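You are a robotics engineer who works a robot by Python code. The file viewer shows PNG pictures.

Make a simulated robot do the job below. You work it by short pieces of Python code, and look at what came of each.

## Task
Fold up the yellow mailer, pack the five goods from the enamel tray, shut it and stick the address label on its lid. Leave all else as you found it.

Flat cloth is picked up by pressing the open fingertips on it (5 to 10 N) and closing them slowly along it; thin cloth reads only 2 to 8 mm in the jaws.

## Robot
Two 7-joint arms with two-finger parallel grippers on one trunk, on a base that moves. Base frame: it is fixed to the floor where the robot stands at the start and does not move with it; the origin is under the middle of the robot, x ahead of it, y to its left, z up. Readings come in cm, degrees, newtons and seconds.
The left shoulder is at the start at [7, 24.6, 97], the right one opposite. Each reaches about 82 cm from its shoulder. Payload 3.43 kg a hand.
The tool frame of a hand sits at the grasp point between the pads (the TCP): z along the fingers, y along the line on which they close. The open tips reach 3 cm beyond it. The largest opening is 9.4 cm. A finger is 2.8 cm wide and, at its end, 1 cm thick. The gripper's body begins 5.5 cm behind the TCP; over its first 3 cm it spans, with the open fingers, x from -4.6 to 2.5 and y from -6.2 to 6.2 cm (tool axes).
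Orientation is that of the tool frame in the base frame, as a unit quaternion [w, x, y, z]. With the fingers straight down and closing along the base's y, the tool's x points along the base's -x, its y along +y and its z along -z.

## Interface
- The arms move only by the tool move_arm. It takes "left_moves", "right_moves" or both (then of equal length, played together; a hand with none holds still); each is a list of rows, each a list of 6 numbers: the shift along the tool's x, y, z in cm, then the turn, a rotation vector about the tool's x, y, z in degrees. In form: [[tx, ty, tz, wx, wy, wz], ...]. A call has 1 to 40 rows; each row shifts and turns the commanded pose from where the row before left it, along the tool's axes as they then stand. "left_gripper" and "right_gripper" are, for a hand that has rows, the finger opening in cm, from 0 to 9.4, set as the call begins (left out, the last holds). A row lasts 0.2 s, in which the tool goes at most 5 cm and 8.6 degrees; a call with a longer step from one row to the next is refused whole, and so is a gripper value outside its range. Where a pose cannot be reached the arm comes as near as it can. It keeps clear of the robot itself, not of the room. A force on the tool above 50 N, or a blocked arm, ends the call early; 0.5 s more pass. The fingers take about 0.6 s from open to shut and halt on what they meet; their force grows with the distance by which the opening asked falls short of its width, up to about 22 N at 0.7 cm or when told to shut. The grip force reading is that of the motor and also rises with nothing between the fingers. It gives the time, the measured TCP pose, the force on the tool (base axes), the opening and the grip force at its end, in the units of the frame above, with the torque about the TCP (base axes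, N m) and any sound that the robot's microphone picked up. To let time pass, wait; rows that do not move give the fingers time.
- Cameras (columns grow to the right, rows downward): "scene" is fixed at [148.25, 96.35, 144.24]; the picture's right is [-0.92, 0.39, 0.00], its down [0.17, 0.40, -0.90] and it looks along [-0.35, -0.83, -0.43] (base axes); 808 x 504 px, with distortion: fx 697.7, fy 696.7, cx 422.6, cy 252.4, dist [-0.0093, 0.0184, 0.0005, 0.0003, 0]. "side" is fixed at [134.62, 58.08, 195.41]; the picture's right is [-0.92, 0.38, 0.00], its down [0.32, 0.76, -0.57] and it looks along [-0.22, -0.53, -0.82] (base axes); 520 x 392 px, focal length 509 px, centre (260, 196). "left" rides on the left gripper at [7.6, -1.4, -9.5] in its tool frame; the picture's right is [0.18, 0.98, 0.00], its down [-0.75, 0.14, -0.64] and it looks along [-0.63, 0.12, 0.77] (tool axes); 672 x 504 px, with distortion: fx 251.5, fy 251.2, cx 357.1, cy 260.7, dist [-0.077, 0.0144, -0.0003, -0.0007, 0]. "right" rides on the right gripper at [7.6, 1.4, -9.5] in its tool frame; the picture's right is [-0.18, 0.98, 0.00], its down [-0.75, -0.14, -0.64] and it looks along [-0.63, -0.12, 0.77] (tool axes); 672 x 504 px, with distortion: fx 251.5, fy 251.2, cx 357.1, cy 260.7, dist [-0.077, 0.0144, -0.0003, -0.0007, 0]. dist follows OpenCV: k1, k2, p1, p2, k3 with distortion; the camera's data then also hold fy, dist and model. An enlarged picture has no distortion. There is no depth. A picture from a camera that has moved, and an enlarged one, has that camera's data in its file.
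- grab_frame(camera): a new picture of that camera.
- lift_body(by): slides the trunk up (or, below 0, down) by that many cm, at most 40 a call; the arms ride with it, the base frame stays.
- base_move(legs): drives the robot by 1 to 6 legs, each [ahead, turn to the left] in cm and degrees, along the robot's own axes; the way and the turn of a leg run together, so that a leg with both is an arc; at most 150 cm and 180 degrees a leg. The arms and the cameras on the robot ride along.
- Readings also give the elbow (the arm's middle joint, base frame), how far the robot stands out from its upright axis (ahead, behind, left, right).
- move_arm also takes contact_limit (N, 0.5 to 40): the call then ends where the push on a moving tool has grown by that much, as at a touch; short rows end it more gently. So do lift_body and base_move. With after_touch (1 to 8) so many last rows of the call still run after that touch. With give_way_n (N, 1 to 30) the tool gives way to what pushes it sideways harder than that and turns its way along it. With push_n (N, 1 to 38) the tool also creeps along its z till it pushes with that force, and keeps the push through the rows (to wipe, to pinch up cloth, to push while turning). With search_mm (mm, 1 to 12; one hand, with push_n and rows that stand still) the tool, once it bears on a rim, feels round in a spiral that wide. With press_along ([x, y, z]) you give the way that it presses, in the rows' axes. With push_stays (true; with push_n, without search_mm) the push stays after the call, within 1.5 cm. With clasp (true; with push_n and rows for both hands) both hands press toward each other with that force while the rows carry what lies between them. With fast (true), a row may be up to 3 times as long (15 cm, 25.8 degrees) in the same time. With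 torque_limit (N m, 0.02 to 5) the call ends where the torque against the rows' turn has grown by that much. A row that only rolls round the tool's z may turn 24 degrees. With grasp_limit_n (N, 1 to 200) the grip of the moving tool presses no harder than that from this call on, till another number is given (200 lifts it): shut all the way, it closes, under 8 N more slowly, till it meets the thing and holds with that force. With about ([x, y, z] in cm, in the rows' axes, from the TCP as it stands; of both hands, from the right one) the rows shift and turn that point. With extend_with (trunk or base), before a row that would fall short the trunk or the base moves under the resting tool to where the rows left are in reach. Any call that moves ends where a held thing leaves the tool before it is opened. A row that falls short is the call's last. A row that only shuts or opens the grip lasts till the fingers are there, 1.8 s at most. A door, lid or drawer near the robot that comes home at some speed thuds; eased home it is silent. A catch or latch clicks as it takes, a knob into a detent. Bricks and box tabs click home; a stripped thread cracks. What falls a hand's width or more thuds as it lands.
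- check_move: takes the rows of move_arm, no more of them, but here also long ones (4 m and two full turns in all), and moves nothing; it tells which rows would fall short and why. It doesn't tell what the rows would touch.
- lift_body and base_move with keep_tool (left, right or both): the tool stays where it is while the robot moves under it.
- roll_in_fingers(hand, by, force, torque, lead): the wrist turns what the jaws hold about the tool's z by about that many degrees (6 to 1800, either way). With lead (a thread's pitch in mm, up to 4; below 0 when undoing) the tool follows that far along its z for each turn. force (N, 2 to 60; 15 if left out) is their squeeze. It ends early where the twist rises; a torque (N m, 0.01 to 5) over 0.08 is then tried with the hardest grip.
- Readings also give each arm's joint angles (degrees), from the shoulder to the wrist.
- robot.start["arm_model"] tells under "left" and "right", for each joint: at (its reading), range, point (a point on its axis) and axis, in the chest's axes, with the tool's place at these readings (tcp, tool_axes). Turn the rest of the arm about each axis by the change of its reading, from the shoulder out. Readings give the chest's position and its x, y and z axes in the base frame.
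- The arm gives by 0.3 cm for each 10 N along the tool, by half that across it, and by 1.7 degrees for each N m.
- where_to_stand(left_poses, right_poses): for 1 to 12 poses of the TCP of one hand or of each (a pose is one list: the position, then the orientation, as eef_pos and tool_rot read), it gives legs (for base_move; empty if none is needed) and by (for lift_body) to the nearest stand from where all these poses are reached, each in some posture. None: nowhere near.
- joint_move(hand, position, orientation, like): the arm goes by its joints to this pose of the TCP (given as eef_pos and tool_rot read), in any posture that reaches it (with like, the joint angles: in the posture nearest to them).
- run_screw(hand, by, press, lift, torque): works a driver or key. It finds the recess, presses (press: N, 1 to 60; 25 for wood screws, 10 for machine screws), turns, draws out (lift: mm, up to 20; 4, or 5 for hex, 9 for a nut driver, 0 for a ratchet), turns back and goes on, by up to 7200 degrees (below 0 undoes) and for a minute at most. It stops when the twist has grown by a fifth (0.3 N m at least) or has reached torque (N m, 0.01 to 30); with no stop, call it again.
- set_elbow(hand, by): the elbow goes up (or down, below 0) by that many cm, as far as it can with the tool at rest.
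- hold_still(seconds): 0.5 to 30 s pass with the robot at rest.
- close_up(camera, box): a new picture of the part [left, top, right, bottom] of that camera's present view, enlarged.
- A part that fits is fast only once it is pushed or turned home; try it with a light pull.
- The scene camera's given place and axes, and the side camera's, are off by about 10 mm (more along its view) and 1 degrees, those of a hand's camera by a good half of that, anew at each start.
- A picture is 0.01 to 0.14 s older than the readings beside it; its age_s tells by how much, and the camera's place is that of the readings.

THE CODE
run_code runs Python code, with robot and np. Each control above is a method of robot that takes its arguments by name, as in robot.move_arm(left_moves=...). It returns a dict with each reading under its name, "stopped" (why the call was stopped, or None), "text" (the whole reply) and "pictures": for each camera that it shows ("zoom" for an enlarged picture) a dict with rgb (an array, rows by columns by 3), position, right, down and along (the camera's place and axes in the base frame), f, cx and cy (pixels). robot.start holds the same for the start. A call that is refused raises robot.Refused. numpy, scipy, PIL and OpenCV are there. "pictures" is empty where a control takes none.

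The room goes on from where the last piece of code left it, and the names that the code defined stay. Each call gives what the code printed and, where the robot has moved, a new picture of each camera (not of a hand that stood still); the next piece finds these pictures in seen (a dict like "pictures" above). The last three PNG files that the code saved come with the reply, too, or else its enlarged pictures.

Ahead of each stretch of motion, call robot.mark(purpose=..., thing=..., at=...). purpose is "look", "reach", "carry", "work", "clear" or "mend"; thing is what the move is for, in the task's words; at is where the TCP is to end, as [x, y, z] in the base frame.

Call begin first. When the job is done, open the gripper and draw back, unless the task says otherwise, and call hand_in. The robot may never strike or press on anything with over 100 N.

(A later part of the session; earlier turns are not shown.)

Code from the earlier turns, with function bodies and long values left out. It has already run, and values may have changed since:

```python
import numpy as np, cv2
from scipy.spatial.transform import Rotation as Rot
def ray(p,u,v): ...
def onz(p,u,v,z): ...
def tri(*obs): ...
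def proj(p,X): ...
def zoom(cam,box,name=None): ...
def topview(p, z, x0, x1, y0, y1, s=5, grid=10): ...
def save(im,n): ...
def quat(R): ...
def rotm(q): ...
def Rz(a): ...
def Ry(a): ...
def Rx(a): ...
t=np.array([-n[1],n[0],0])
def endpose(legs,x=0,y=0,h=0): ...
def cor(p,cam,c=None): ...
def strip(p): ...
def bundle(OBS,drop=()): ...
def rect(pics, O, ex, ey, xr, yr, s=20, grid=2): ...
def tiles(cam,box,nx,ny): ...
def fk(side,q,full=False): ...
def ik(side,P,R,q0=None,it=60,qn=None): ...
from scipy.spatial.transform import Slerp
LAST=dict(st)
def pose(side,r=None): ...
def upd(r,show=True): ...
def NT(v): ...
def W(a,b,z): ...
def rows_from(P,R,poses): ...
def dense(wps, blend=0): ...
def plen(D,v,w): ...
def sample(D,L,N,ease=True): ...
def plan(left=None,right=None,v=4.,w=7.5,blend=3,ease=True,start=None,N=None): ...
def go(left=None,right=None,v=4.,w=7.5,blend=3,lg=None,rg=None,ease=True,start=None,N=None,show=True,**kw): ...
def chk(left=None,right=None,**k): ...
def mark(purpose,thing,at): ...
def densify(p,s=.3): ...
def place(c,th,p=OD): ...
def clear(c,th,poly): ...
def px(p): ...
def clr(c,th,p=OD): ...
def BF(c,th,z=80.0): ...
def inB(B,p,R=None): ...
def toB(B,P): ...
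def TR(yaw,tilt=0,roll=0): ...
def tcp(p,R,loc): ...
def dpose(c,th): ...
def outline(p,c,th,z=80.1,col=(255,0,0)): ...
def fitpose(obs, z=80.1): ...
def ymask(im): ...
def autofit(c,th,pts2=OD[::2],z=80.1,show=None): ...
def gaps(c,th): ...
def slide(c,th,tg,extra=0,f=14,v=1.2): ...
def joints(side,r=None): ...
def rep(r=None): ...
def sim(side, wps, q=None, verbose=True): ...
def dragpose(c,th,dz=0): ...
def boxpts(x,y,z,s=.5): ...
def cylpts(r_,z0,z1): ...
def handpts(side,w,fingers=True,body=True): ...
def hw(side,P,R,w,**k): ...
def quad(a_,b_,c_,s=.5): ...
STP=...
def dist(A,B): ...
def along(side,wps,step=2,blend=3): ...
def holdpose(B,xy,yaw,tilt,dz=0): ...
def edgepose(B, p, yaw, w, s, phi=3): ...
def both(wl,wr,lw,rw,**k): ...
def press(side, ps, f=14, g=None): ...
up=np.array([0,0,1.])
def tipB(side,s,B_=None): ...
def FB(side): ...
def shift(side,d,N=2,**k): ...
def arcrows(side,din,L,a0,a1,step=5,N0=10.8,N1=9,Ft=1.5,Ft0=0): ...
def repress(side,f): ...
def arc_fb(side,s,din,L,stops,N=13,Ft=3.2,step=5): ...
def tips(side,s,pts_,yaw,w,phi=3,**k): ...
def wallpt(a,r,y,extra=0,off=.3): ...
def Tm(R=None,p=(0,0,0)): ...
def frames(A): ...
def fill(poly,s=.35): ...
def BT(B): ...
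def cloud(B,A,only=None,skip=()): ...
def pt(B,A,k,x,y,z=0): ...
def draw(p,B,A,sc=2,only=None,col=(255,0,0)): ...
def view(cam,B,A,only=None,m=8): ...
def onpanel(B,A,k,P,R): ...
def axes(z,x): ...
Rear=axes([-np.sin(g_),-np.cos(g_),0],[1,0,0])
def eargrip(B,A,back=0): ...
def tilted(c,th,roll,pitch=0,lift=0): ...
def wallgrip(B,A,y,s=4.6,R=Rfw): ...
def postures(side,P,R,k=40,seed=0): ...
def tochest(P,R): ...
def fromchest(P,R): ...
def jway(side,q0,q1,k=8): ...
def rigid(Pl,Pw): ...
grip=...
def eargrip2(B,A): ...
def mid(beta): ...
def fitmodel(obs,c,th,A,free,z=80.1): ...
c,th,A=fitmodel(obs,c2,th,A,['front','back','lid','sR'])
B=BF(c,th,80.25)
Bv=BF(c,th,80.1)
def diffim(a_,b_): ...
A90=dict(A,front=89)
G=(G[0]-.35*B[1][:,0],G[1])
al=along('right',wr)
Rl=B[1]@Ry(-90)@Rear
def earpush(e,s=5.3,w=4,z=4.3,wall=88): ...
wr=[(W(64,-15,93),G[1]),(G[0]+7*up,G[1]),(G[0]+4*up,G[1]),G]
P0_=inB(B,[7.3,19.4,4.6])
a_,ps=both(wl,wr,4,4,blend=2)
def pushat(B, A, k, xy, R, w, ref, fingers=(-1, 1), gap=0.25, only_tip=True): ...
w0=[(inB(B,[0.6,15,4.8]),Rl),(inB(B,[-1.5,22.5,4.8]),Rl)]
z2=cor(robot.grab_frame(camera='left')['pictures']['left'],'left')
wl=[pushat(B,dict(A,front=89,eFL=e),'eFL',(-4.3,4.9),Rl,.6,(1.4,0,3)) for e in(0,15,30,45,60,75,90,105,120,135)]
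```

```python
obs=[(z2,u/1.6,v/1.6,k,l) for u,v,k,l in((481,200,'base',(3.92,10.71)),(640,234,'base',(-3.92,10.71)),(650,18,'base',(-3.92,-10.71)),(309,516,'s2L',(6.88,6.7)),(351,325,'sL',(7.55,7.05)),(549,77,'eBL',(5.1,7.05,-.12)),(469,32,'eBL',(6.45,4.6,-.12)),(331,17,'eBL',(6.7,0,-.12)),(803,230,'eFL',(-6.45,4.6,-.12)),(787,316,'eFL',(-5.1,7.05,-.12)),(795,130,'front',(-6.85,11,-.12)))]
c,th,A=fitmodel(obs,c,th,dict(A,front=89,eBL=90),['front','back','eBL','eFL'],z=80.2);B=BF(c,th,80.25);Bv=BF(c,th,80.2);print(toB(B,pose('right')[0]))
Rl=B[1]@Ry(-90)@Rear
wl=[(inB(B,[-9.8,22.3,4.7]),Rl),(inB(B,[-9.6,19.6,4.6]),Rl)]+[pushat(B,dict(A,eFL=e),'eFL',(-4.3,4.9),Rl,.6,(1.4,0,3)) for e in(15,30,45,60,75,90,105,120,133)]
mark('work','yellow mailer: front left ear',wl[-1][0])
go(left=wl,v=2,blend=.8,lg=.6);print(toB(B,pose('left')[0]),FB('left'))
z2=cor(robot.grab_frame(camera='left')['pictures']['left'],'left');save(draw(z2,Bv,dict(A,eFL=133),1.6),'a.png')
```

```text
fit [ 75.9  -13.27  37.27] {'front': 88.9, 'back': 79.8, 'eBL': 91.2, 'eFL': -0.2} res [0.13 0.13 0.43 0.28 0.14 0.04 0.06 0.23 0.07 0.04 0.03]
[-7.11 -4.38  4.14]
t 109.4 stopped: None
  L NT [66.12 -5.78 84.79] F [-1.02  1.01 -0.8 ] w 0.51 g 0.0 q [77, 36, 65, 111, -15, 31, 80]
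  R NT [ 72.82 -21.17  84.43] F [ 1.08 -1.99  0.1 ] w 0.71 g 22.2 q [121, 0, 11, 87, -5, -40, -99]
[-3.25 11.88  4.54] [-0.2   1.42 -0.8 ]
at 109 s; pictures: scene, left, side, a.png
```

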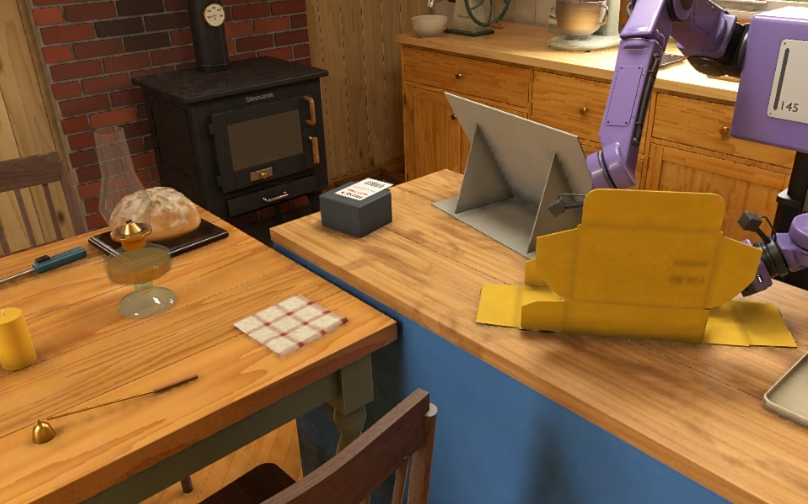

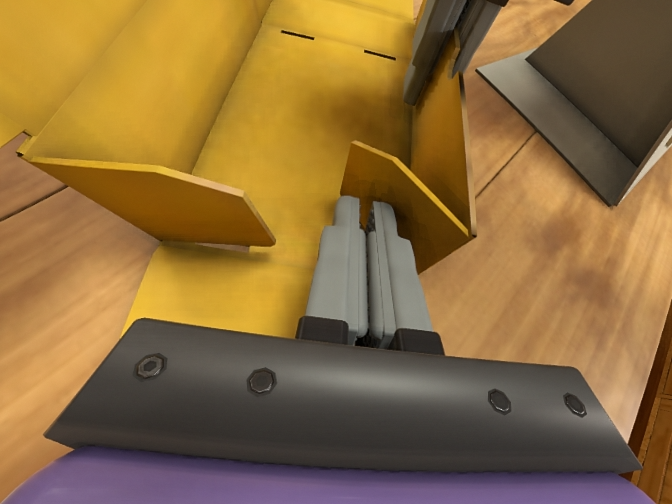

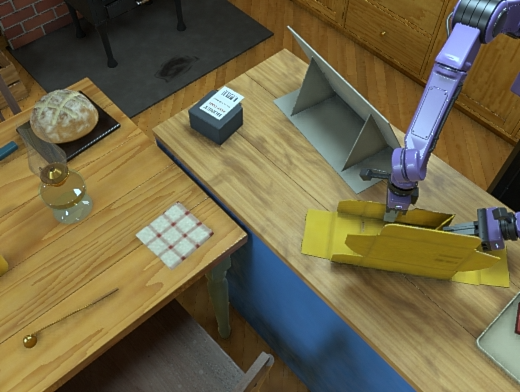

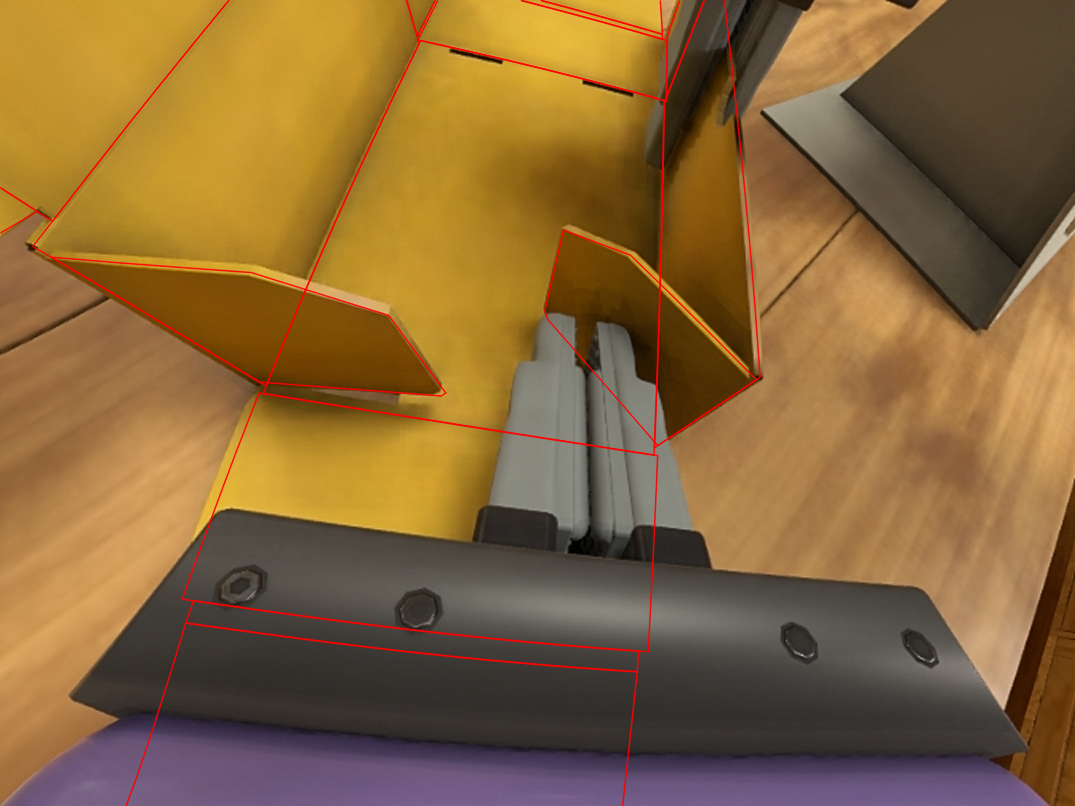

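```python
def Rside(tau,s=1): return B[1]@TR(0,0,-s*tau)
def sidetip(y,z,tau,w,x=-1.5,loc=None):
    R=Rside(tau);return tcp(inB(B,[x,y,z]),R,[0,w/2+.9,3] if loc is None else loc),R
PRE=sidetip(29.3,.9,45,.6)
P,R=pose('right');hp=toB(B,P);hR=B[1].T@R;Rhold=(P,R)
def tilted(c,th,roll,pitch=0,lift=0):
    T=BT(BF(c,th,80.25))@Tm(p=(0,0,lift))@Tm(Rx(roll),(0,-26,0))@Tm(p=(0,26,0))@Tm(Ry(-pitch),(-7.4,0,0))@Tm(p=(7.4,0,0));return T[:3,3],T[:3,:3]
wl=[(inB(B,[-3,17,5.5]),Rl),(inB(B,[-2,27,8.5]),Slerp([0,1],Rot.from_matrix([Rl,PRE[1]]))(.6).as_matrix()),(PRE[0]+3*up,PRE[1]),PRE]
A.update(eFL=88)
al=along('left',wl,1);print('box %.1f'%min(dist(hw('left',p,r_,.6),cloud(B,A,skip=('eFL',))) for p,r_ in al),'low over tray',min((lambda h:h[h@t>13.4][:,2].min() if (h@t>13.4).any() else 99)(hw('left',p,r_,.6)) for p,r_ in al))
def chain(al,ph): return dict(A,sL=al,s1L=ph/2,s2L=ph/2)
stA=[(al_,22*min(1,al_/45),45-al_/6) for al_ in(20,35,50,65,78,90)]
wA=[pushat(B,chain(al_,ph),'s2L',(-1.5,3.7),Rside(ta),.6,(0,-1.2,3)) for al_,ph,ta in stA]
for (al_,ph,ta),(p,r_) in zip(stA,wA):print(al_,toB(B,p+r_@[0,-1.2,3]),'%.1f'%dist(hw('left',p,r_,.6),cloud(B,chain(al_,ph),skip=('s2L',))))
sim('left',wl+wA+[sidetip(11.9,1.2,0,5,loc=[0,2.5,3])])
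print('R stand',dist(hw('right',*inB(tilted(c,th,6.5,2),hp,hR),.7),STP))
```

```text
box 2.1 low over tray 84.47811591678787
20 [-1.5  21.85  4.31] 3.7
35 [-1.5  20.02  7.26] 3.7
50 [-1.5  17.53  9.41] 3.6
65 [-1.5  14.88 10.7 ] 3.3
78 [-1.5  12.38 11.23] 2.9
90 [-1.5  10.02 11.21] 2.4
  sim l [77, 47, 64, 120, -18, 30, 79] err 0.0 elbow [ 46.  41. 111.] wrist [53. 12. 95.]
  sim l [117, 54, 27, 136, -18, 21, 41] err 0.0 elbow [ 43.  44. 123.] wrist [ 50.  19. 101.]
  sim l [127, 44, 13, 139, -30, 27, 20] err 0.0 elbow [ 44.  41. 127.] wrist [ 48.  21. 101.]
  sim l [118, 45, 16, 135, -34, 30, 19] err 0.0 elbow [ 46.  41. 124.] wrist [48. 21. 98.]
  sim l [121, 29, 23, 130, -18, 27, 24] err 0.0 elbow [ 49.  34. 128.] wrist [ 52.  16. 100.]
  sim l [129, 23, 24, 130, -9, 21, 28] err 0.0 elbow [ 48.  31. 132.] wrist [ 54.  14. 104.]
  sim l [135, 15, 26, 127, 0, 15, 32] err 0.0 elbow [ 48.  28. 135.] wrist [ 56.  11. 107.]
  sim l [138, 8, 27, 122, 8, 7, 36] err 0.0 elbow [ 47.  24. 136.] wrist [ 58.   8. 108.]
  sim l [139, 1, 27, 117, 13, 1, 40] err 0.0 elbow [ 47.  20. 137.] wrist [ 60.   6. 110.]
  sim l [139, -5, 27, 111, 16, -5, 44] err 0.0 elbow [ 47.  17. 137.] wrist [ 61.   3. 110.]
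  sim l [117, -21, 24, 74, -6, -49, 94] err 0.7 elbow [ 51.  10. 126.] wrist [ 69.  -7. 103.]
R stand 3.8303154060295865
at 109 s; pictures: none, as the robot has not moved
```

```python
a_=plan(left=wl,blend=2,v=3.5)
N_=len(a_['left_moves']);ar=plan(right=[inB(tilted(c,th,6.5,2),hp,hR)],N=5)['right_moves'];a_['right_moves']=[[0]*6]*(N_-5)+ar
mark('reach','yellow mailer: left side flap',PRE[0])
upd(robot.move_arm(**a_))
Bt=tilted(c,th,6.5,-3)
z2=cor(robot.grab_frame(camera='left')['pictures']['left'],'left');save(draw(z2,Bt,A,1.6),'a.png')
z1=cor(zoom('scene',[690,270,808,365]),'scene');save(draw(z1,Bt,A,1),'b.png');print(toB(B,pt(Bt,A,'s2L',-1.5,6.7)))
```

```text
t 113.3 stopped: None
  L NT [56.29 10.01 84.2 ] F [-0.2   0.61  0.3 ] w 0.51 g 0.0 q [119, 43, 15, 135, -35, 31, 21]
  R NT [ 73.13 -21.67  86.72] F [-0.67  0.78 -0.2 ] w 0.71 g 21.1 q [122, 7, 13, 86, 0, -45, -104]
[-1.51 25.4   5.55]
at 113 s; pictures: scene, right, left, side, a.png, b.png
```

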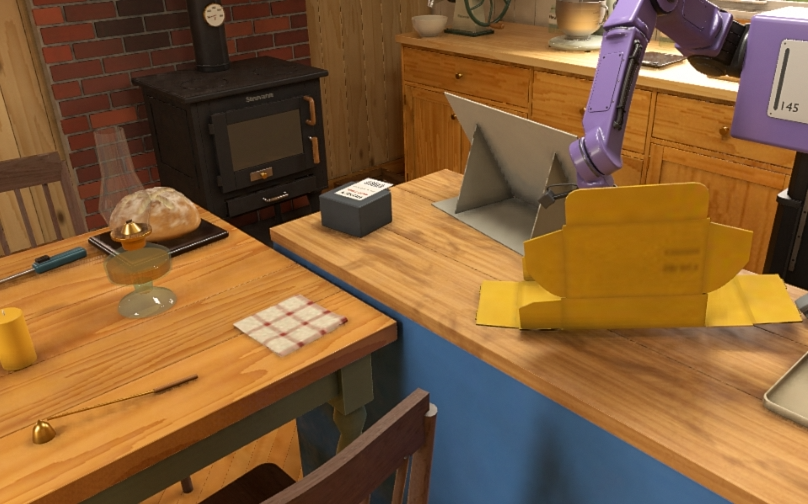

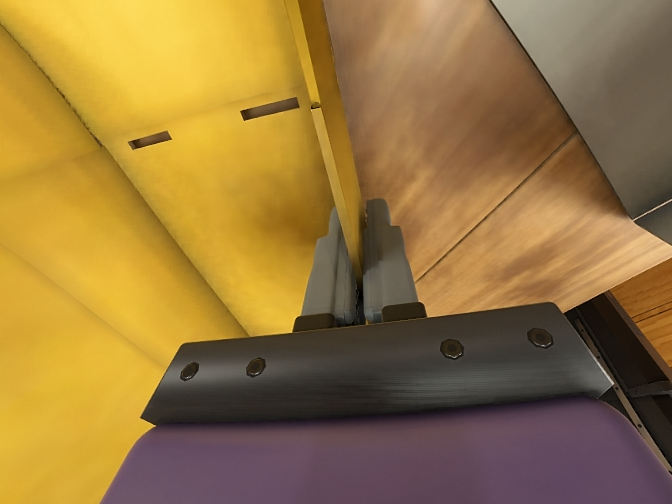

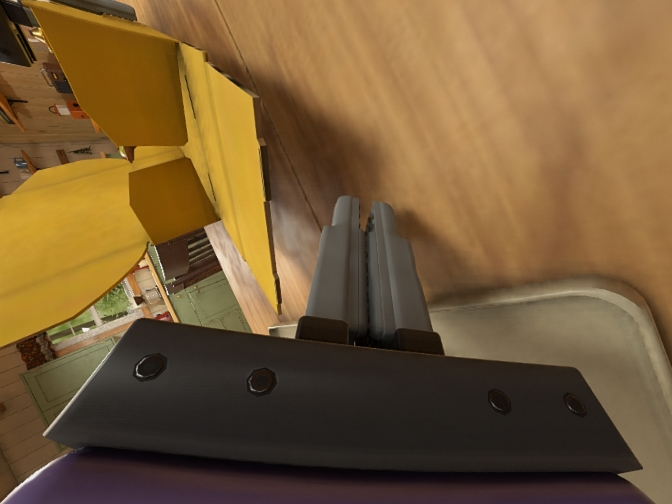

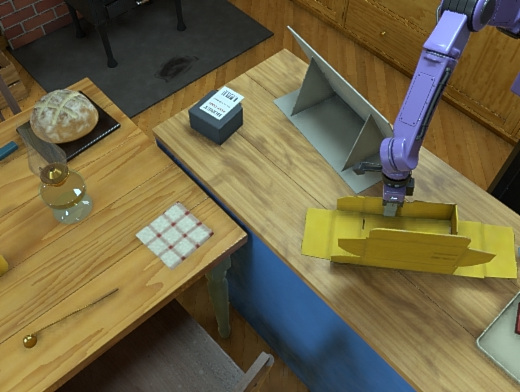

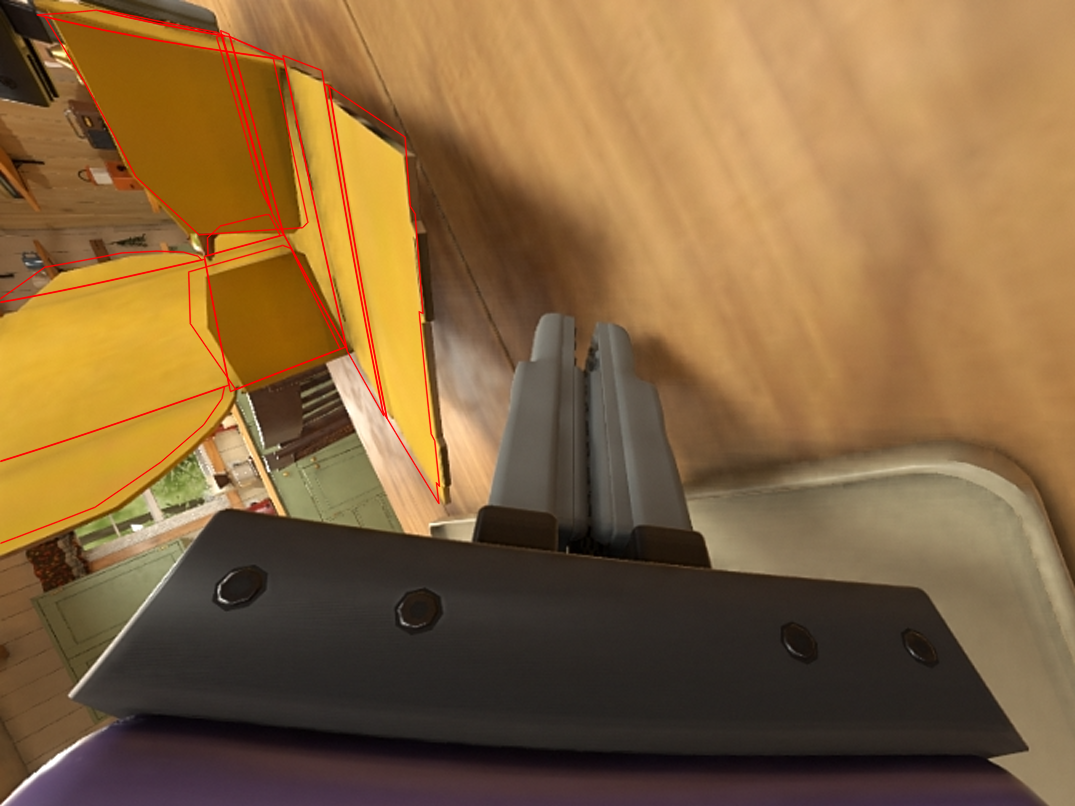

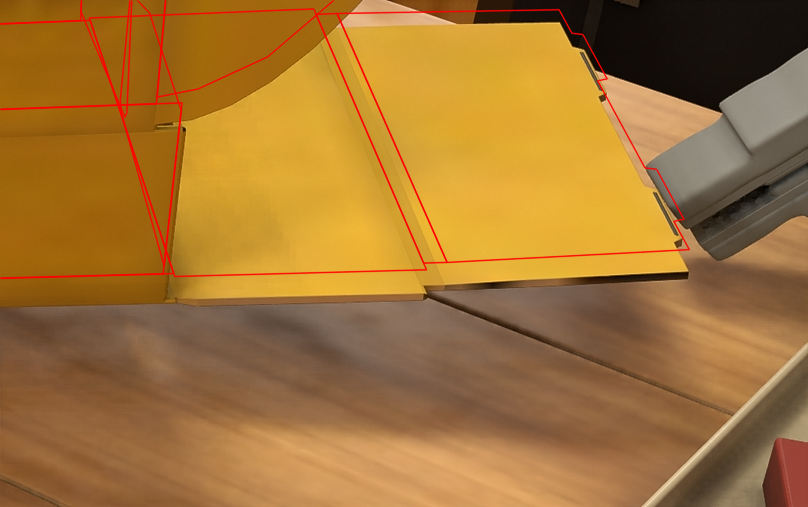

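```python
wl=[sidetip(25.4,.9,45,.6),sidetip(24.4,1.3,45,.6)]+wA
a_=plan(left=wl,blend=.8,v=1.6);N_=len(a_['left_moves'])
ar=plan(right=[Rhold],N=4)['right_moves'];a_['right_moves']=[[0]*6]*3+ar+[[0]*6]*(N_-7)
mark('work','yellow mailer: left side flap',wl[-1][0])
upd(robot.move_arm(**a_));print(toB(B,pose('left')[0]+pose('left')[1]@[0,-1.2,3]),FB('left'),FB('right'))
A1=chain(90,22)
z2=cor(robot.grab_frame(camera='left')['pictures']['left'],'left');save(draw(z2,Bv,A1,1.6),'a.png')
z1=cor(zoom('side',[420,175,520,290]),'side');save(draw(z1,Bv,A1,2),'b.png')
```

```text
t 116.9 stopped: None
  L NT [67.33 -4.26 93.51] F [-1.2   1.39 -1.7 ] w 0.47 g 0.1 q [139, -5, 27, 110, 16, -6, 46]
  R NT [ 73.1  -21.19  84.42] F [ 1.56 -0.68 -0.2 ] w 0.71 g 21.9 q [121, 0, 10, 87, -3, -40, -100]
[-1.37  9.84 11.24] [-0.11  1.83 -1.7 ] [ 0.84 -1.48 -0.2 ]
at 117 s; pictures: scene, right, left, side, a.png, b.png
```

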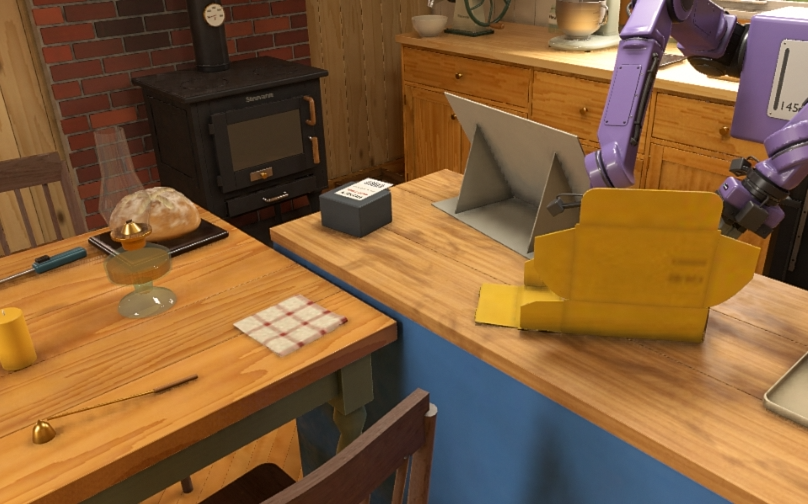

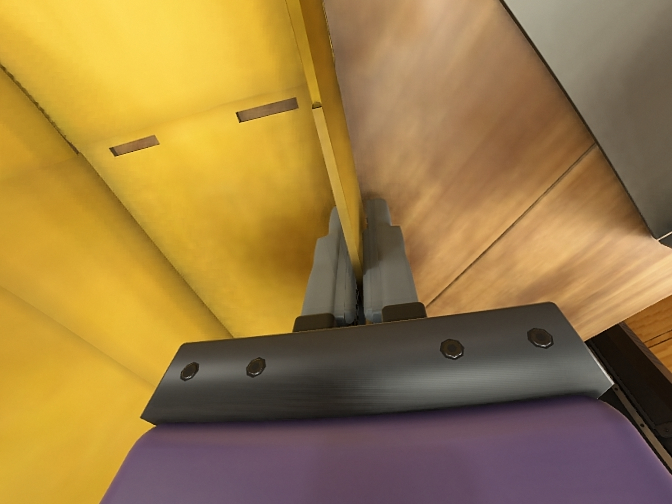

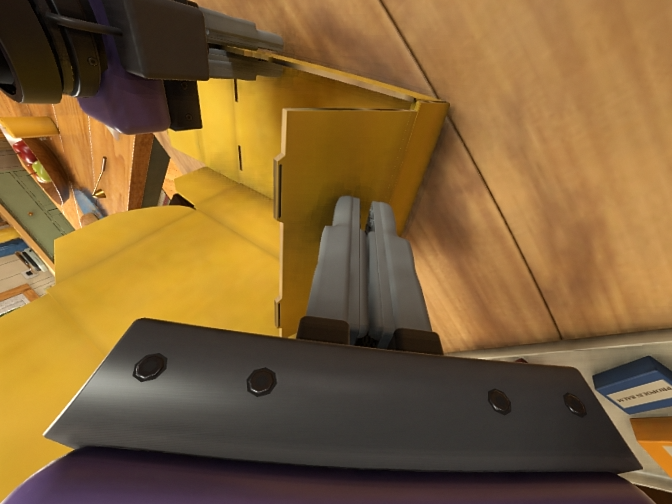

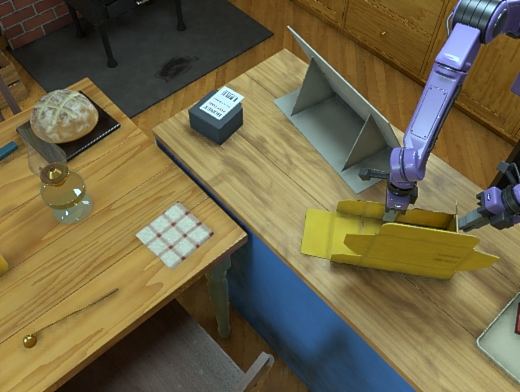

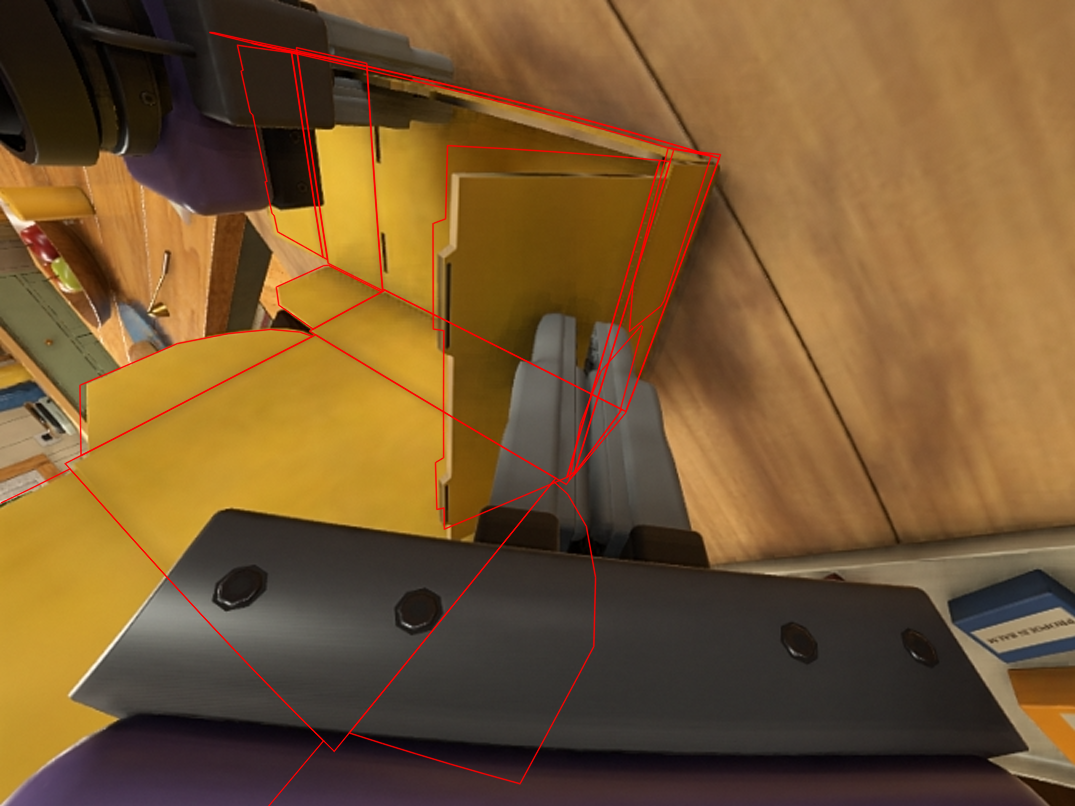

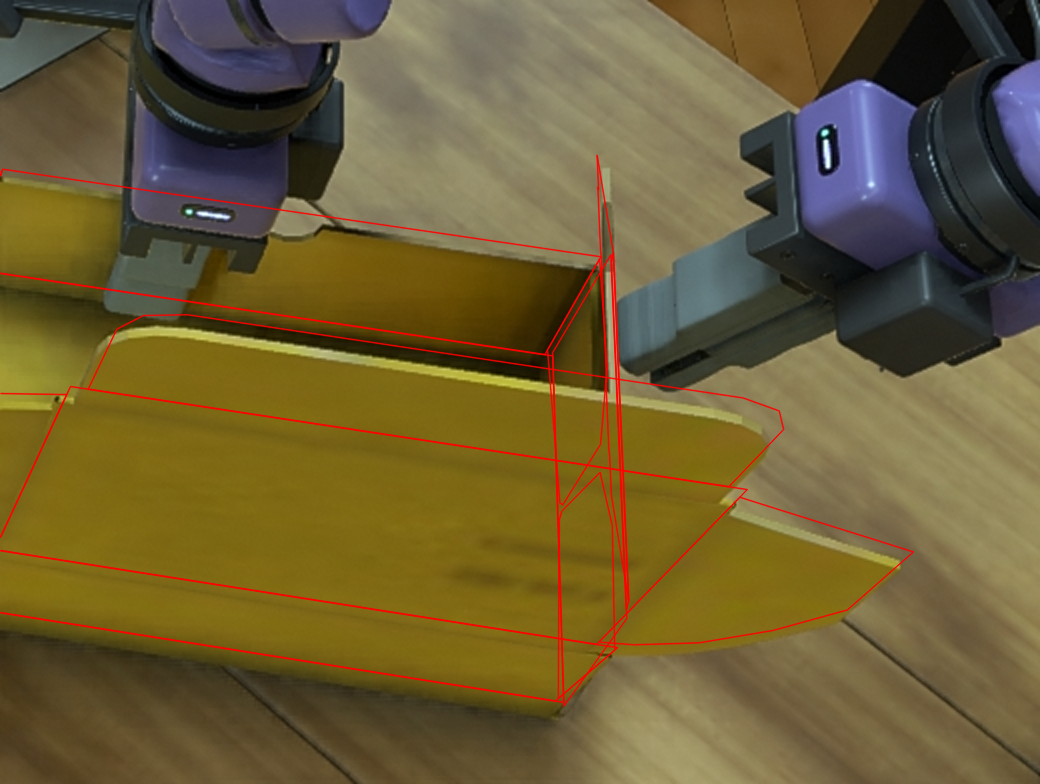

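```python
c=c+Rz(th)[:2,:2]@[.35,0];B=BF(c,th,80.25);Bv=BF(c,th,80.2)
wS=5.2
def rollpose(ph,ta,s_=None,yB=11.85,k='L',w=wS,x=-1.5):
    sg=1 if k=='L' else -1;Ch=dict(A,**{'s'+k:90,'s1'+k:ph/2,'s2'+k:ph/2});R=Rside(ta,sg)
    f=lambda s:pushat(B,Ch,'s2'+k,(x,sg*s),R,w,(0,-sg*w/2,3),fingers=(-sg,))
    if s_ is None:
        ss=np.arange(2,6.6,.02);s_=ss[np.argmin([abs(sg*toB(B,f(s)[0]+R@[0,sg*w/2,3])[1]-yB) for s in ss])]
    return f(s_),s_,Ch
wB=[]
for ph,ta,s_ in((55,28,3.6),(72,25,3.7),(88,21,None),(102,15,None),(116,9,None),(130,4,None),(140,0,None)):
    (p,r_),s_,Ch=rollpose(ph,ta,s_);wB.append((p,r_));h_=hw('left',p,r_,wS)
    print(ph,round(s_,1),'A',toB(B,p+r_@[0,-wS/2,3]),'B',toB(B,p+r_@[0,wS/2,3]),'box %.1f R %.1f'%(dist(h_,cloud(B,Ch,skip=('s2L','sL','s1L','eFL','eBL'))),dist(h_,hw('right',*pose('right'),.7))))
P,R=pose('left');print('A after opening',toB(B,P+R@[0,-wS/2,3]))
last=(tcp(inB(B,[-1.5,11.85,1.3]),Rside(0),[0,wS/2,3]),Rside(0));print(dist(hw('left',*last,wS),hw('right',*pose('right'),.7)))
sim('left',wB[2::2]+[last])
q=ik('left',*tochest(P,R),[118,25,55,110,10,-20,50])[0];print(q,NT(fromchest(fk('left',q,True)[2][3],np.eye(3))[0]));sim('left',wB[2::2]+[last],q)
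```

```text
55 3.6 A [-1.5   8.26  9.99] B [-1.5  12.85  7.54] box 5.1 R 7.9
72 3.7 A [-1.5   7.48  8.96] B [-1.5  12.19  6.76] box 4.9 R 7.2
88 3.9 A [-1.5  7.   7.9] B [-1.5  11.85  6.04] box 4.8 R 6.9
102 4.0 A [-1.5   6.83  6.87] B [-1.5  11.85  5.53] box 4.7 R 6.6
116 4.4 A [-1.5   6.72  5.71] B [-1.5  11.86  4.89] box 4.7 R 6.3
130 5.1 A [-1.5   6.66  4.25] B [-1.5  11.85  3.89] box 4.0 R 5.6
140 6.0 A [-1.5   6.65  2.85] B [-1.5  11.85  2.85] box 3.0 R 5.0
A after opening [-1.72  8.62 11.93]
5.0097347510163335
  sim l [134, -17, 23, 98, 20, -17, 54] err 0.0 elbow [ 47.  12. 134.] wrist [ 65.  -0. 108.]
  sim l [129, -21, 22, 87, 7, -36, 78] err 0.5 elbow [ 48.  10. 131.] wrist [ 67.  -4. 107.]
  sim l [119, -21, 24, 75, -3, -51, 93] err 0.2 elbow [ 50.  10. 127.] wrist [ 69.  -7. 105.]
  sim l [116, -21, 24, 74, -5, -50, 93] err 0.1 elbow [ 51.  10. 126.] wrist [ 69.  -7. 104.]
[137.87  -4.    27.75 109.62   2.17  -5.95  58.31] [ 46.8   17.76 136.37]
  sim l [133, -14, 25, 98, 7, -17, 65] err 0.0 elbow [ 48.  13. 134.] wrist [ 65.  -0. 108.]
  sim l [129, -21, 22, 87, 7, -36, 78] err 0.3 elbow [ 48.  10. 131.] wrist [ 67.  -4. 107.]
  sim l [119, -21, 24, 75, -3, -51, 93] err 0.2 elbow [ 50.  10. 127.] wrist [ 69.  -7. 105.]
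  sim l [116, -21, 24, 74, -5, -50, 93] err 0.1 elbow [ 51.  10. 126.] wrist [ 69.  -7. 104.]
at 117 s; pictures: none, as the robot has not moved
```

```python
upd(robot.set_elbow(hand='left',by=-12));sim('left',wB[2::2]+[last])
mark('work','yellow mailer: left side flap',last[0])
if LAST['left_joint angles'][1]>10:
    r=go(left=wB[:5],v=1.1,w=4,blend=.5,lg=wS);print(FB('left'),FB('right'))
    A1=chain(90,116)
    z2=cor(robot.grab_frame(camera='left')['pictures']['left'],'left');save(draw(z2,Bv,A1,1.6,only=('sL','s1L','s2L','front')),'a.png')
    z1=cor(zoom('side',[420,175,520,290]),'side');save(cv2.resize(z1['rgb'],None,fx=1.6,fy=1.6),'b.png')
```

```text
t 119.4 stopped: None
  L NT [67.26 -4.18 93.42] F [-2.13  0.88  0.3 ] w 0.46 g 0.0 q [112, 26, 57, 110, -86, -42, 137]
  R NT [ 73.09 -21.17  84.38] F [ 1.06 -0.6  -0.3 ] w 0.71 g 22.3 q [121, -1, 10, 87, -3, -40, -100]
  sim l [107, 17, 57, 99, -74, -49, 130] err 0.0 elbow [ 53.  27. 123.] wrist [ 65.  -0. 108.]
  sim l [104, 9, 58, 87, -59, -63, 125] err 0.0 elbow [ 54.  23. 122.] wrist [ 67.  -4. 107.]
  sim l [100, 2, 57, 75, -50, -73, 123] err 0.0 elbow [ 54.  20. 120.] wrist [ 69.  -7. 105.]
  sim l [98, 1, 56, 74, -51, -72, 123] err 0.0 elbow [ 55.  19. 119.] wrist [ 69.  -7. 104.]
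t 121.5 stopped: None
  L NT [69.1  -6.14 88.69] F [-0.73  2.08  4.3 ] w 5.18 g 0.2 q [105, 9, 58, 87, -59, -62, 125]
  R NT [ 72.98 -21.18  84.51] F [-0.14 -1.55 -1.7 ] w 0.71 g 22.2 q [121, -1, 10, 87, -3, -40, -100]
[0.67 2.1  4.3 ] [-1.05 -1.15 -1.7 ]
at 121 s; pictures: scene, left, side, a.png, b.png
```

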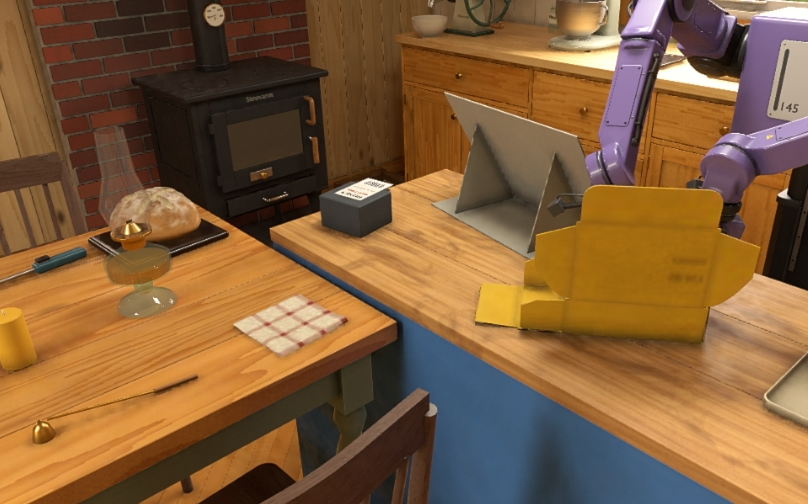

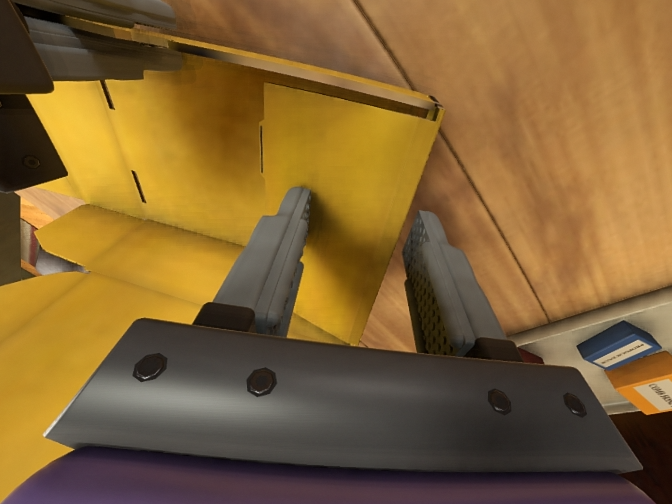

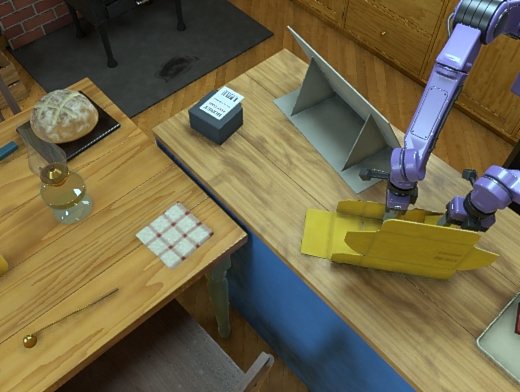

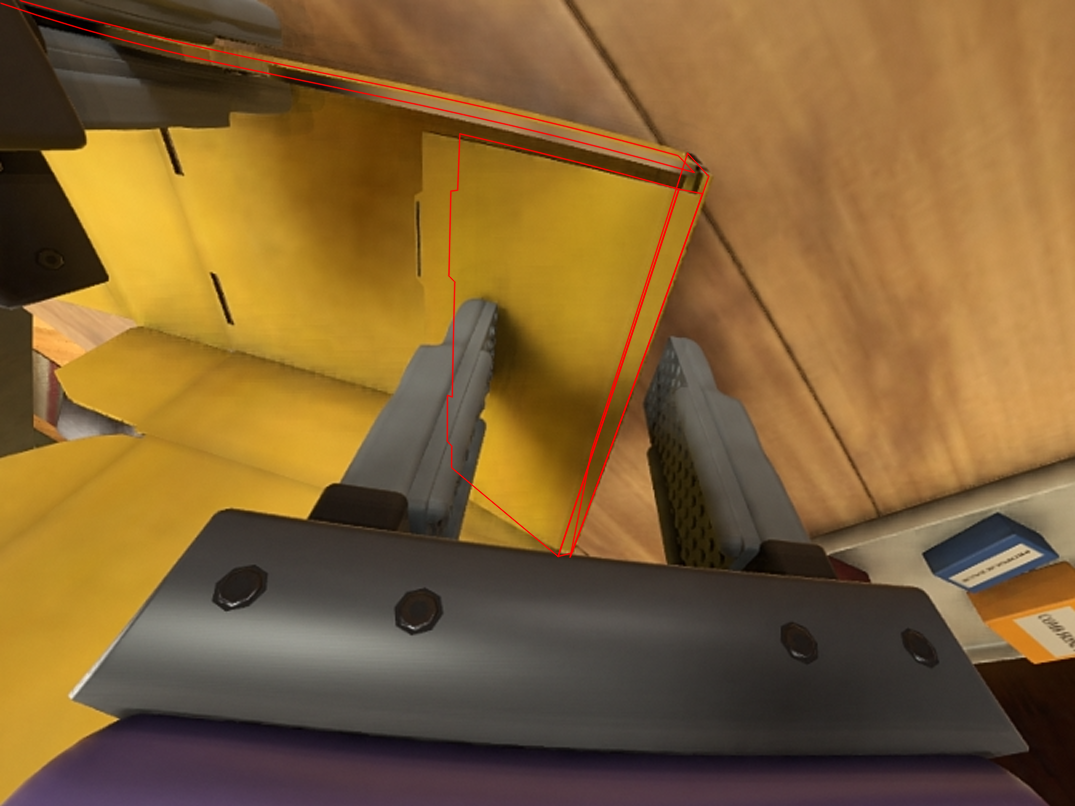

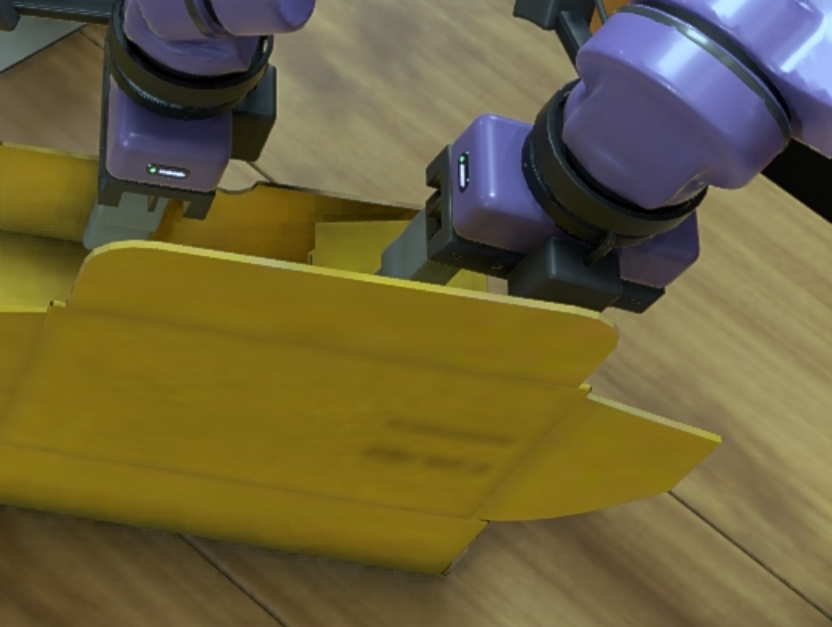

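```python
r=go(left=wB[5:]+[last],v=1.0,w=4,blend=.5);print(FB('left'),FB('right'),tipB('left',-1),tipB('left',1))
A1=chain(90,147)
z2=cor(robot.grab_frame(camera='left')['pictures']['left'],'left');save(draw(z2,Bv,A1,1.6,only=('sL','s1L','s2L')),'a.png')
```

```text
t 123.1 stopped: None
  L NT [69.35 -6.67 84.41] F [ 0.38 -0.14  1.7 ] w 5.21 g 0.6 q [99, 1, 56, 74, -50, -71, 122]
  R NT [ 72.97 -21.14  84.53] F [ 0.04  0.41 -1.2 ] w 0.71 g 21.6 q [121, -1, 10, 87, -3, -40, -100]
[ 0.22 -0.34  1.7 ] [ 0.28  0.3  -1.2 ] [-1.58  6.62  1.15] [-1.57 11.83  1.17]
at 123 s; pictures: scene, left, side, a.png
```

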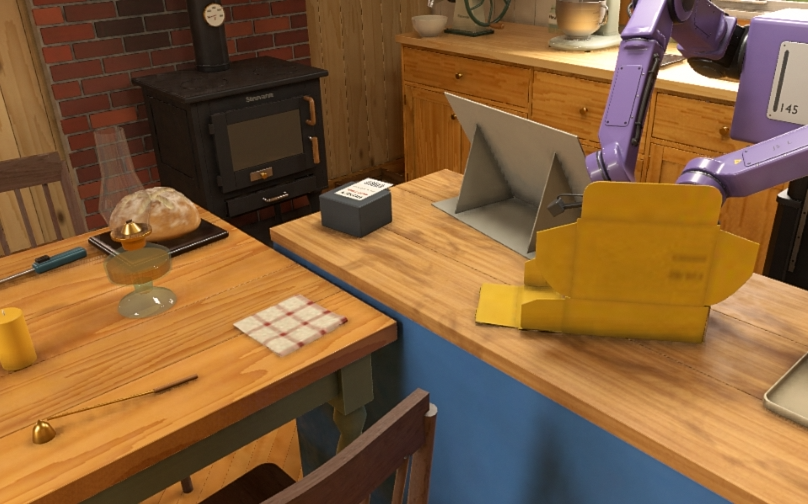

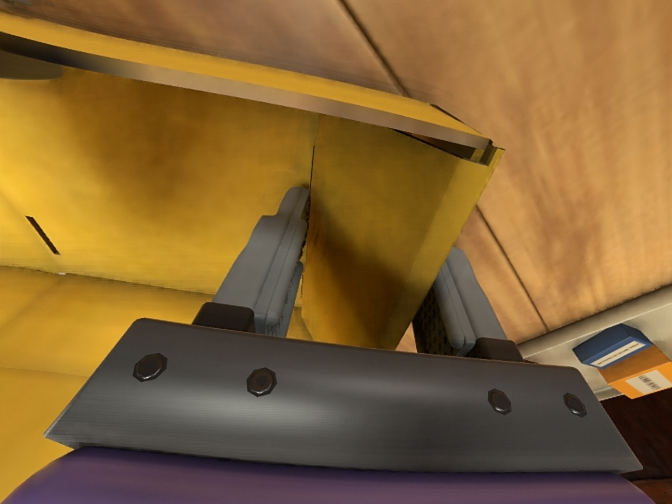

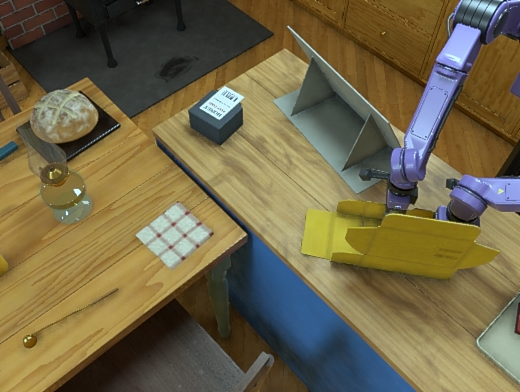

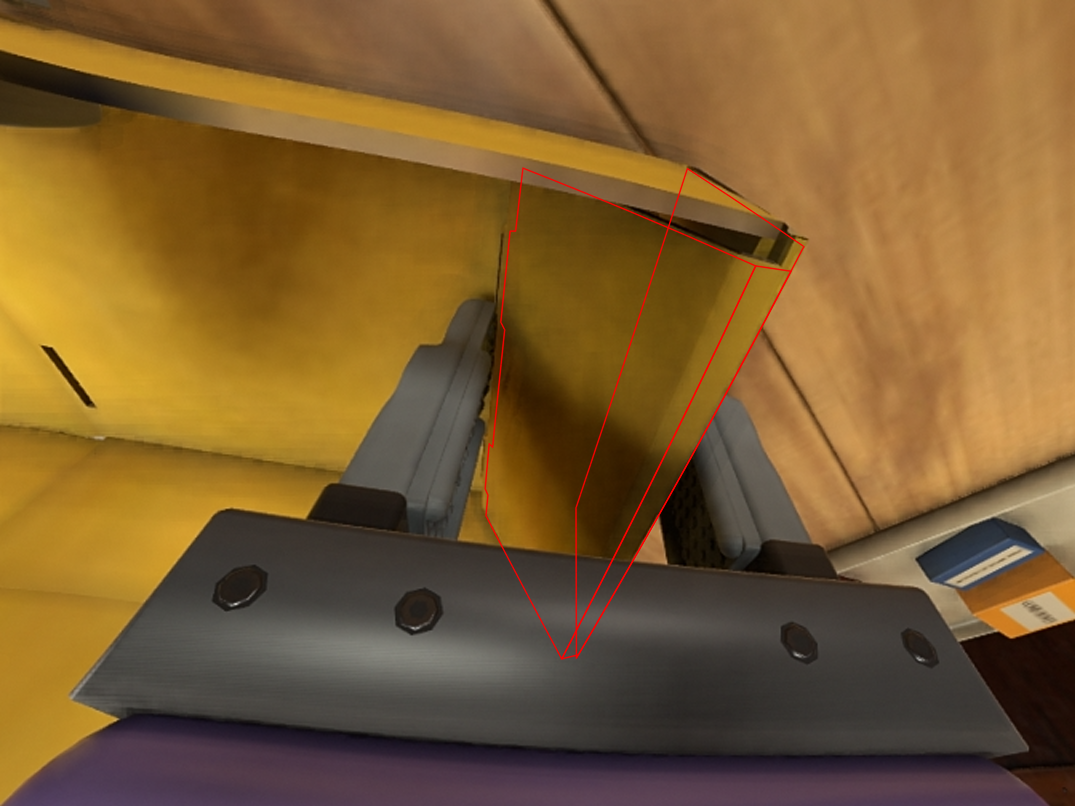

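```python
by=B[1][:,1];bx=B[1][:,0]
for w_,dy,dz in((4.3,.65,-.2),(3.0,.65,-.2),(2.0,.45,0)):
    P,R=pose('left');upd(robot.move_arm(left_moves=[[float(x) for x in R.T@(dy*by+dz*up)]+[0,0,0]],left_gripper=w_));print(FB('left'),tipB('left',-1),tipB('left',1))
z2=cor(robot.grab_frame(camera='left')['pictures']['left'],'left');save(cv2.resize(z2['rgb'],None,fx=1.6,fy=1.6),'a.png')
```

```text
t 124.4 stopped: None
  L NT [68.84 -6.1  84.35] F [-0.61 -1.38  0.3 ] w 4.32 g 0.4 q [99, 2, 55, 76, -51, -70, 123]
  R NT [ 72.98 -21.15  84.53] F [-0.39  0.68 -0.7 ] w 0.71 g 22.0 q [121, -1, 10, 87, -3, -40, -100]
[-1.32 -0.73  0.3 ] [-1.63  7.83  1.09] [-1.63 12.15  1.11]
t 125.2 stopped: None
  L NT [68.52 -5.83 84.14] F [ 3.95 -6.12  4.1 ] w 3.17 g 3.9 q [100, 2, 55, 78, -52, -69, 123]
  R NT [ 72.79 -21.    84.45] F [-3.87  5.45  0.7 ] w 0.71 g 22.3 q [122, -1, 10, 87, -3, -40, -100]
[-0.57 -7.26  4.1 ] [-1.72  8.79  0.9 ] [-1.72 11.96  0.88]
t 126.1 stopped: None
  L NT [68.28 -5.6  84.37] F [ 4.55 -7.08  4.9 ] w 2.44 g 11.2 q [99, 4, 56, 80, -55, -68, 124]
  R NT [ 72.77 -20.98  84.54] F [-5.08  5.04 -0.6 ] w 0.71 g 22.3 q [121, -1, 10, 87, -4, -40, -100]
[-0.67 -8.39  4.9 ] [-1.77  9.42  1.15] [-1.78 11.86  1.09]
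at 126 s; pictures: scene, left, side, a.png
```

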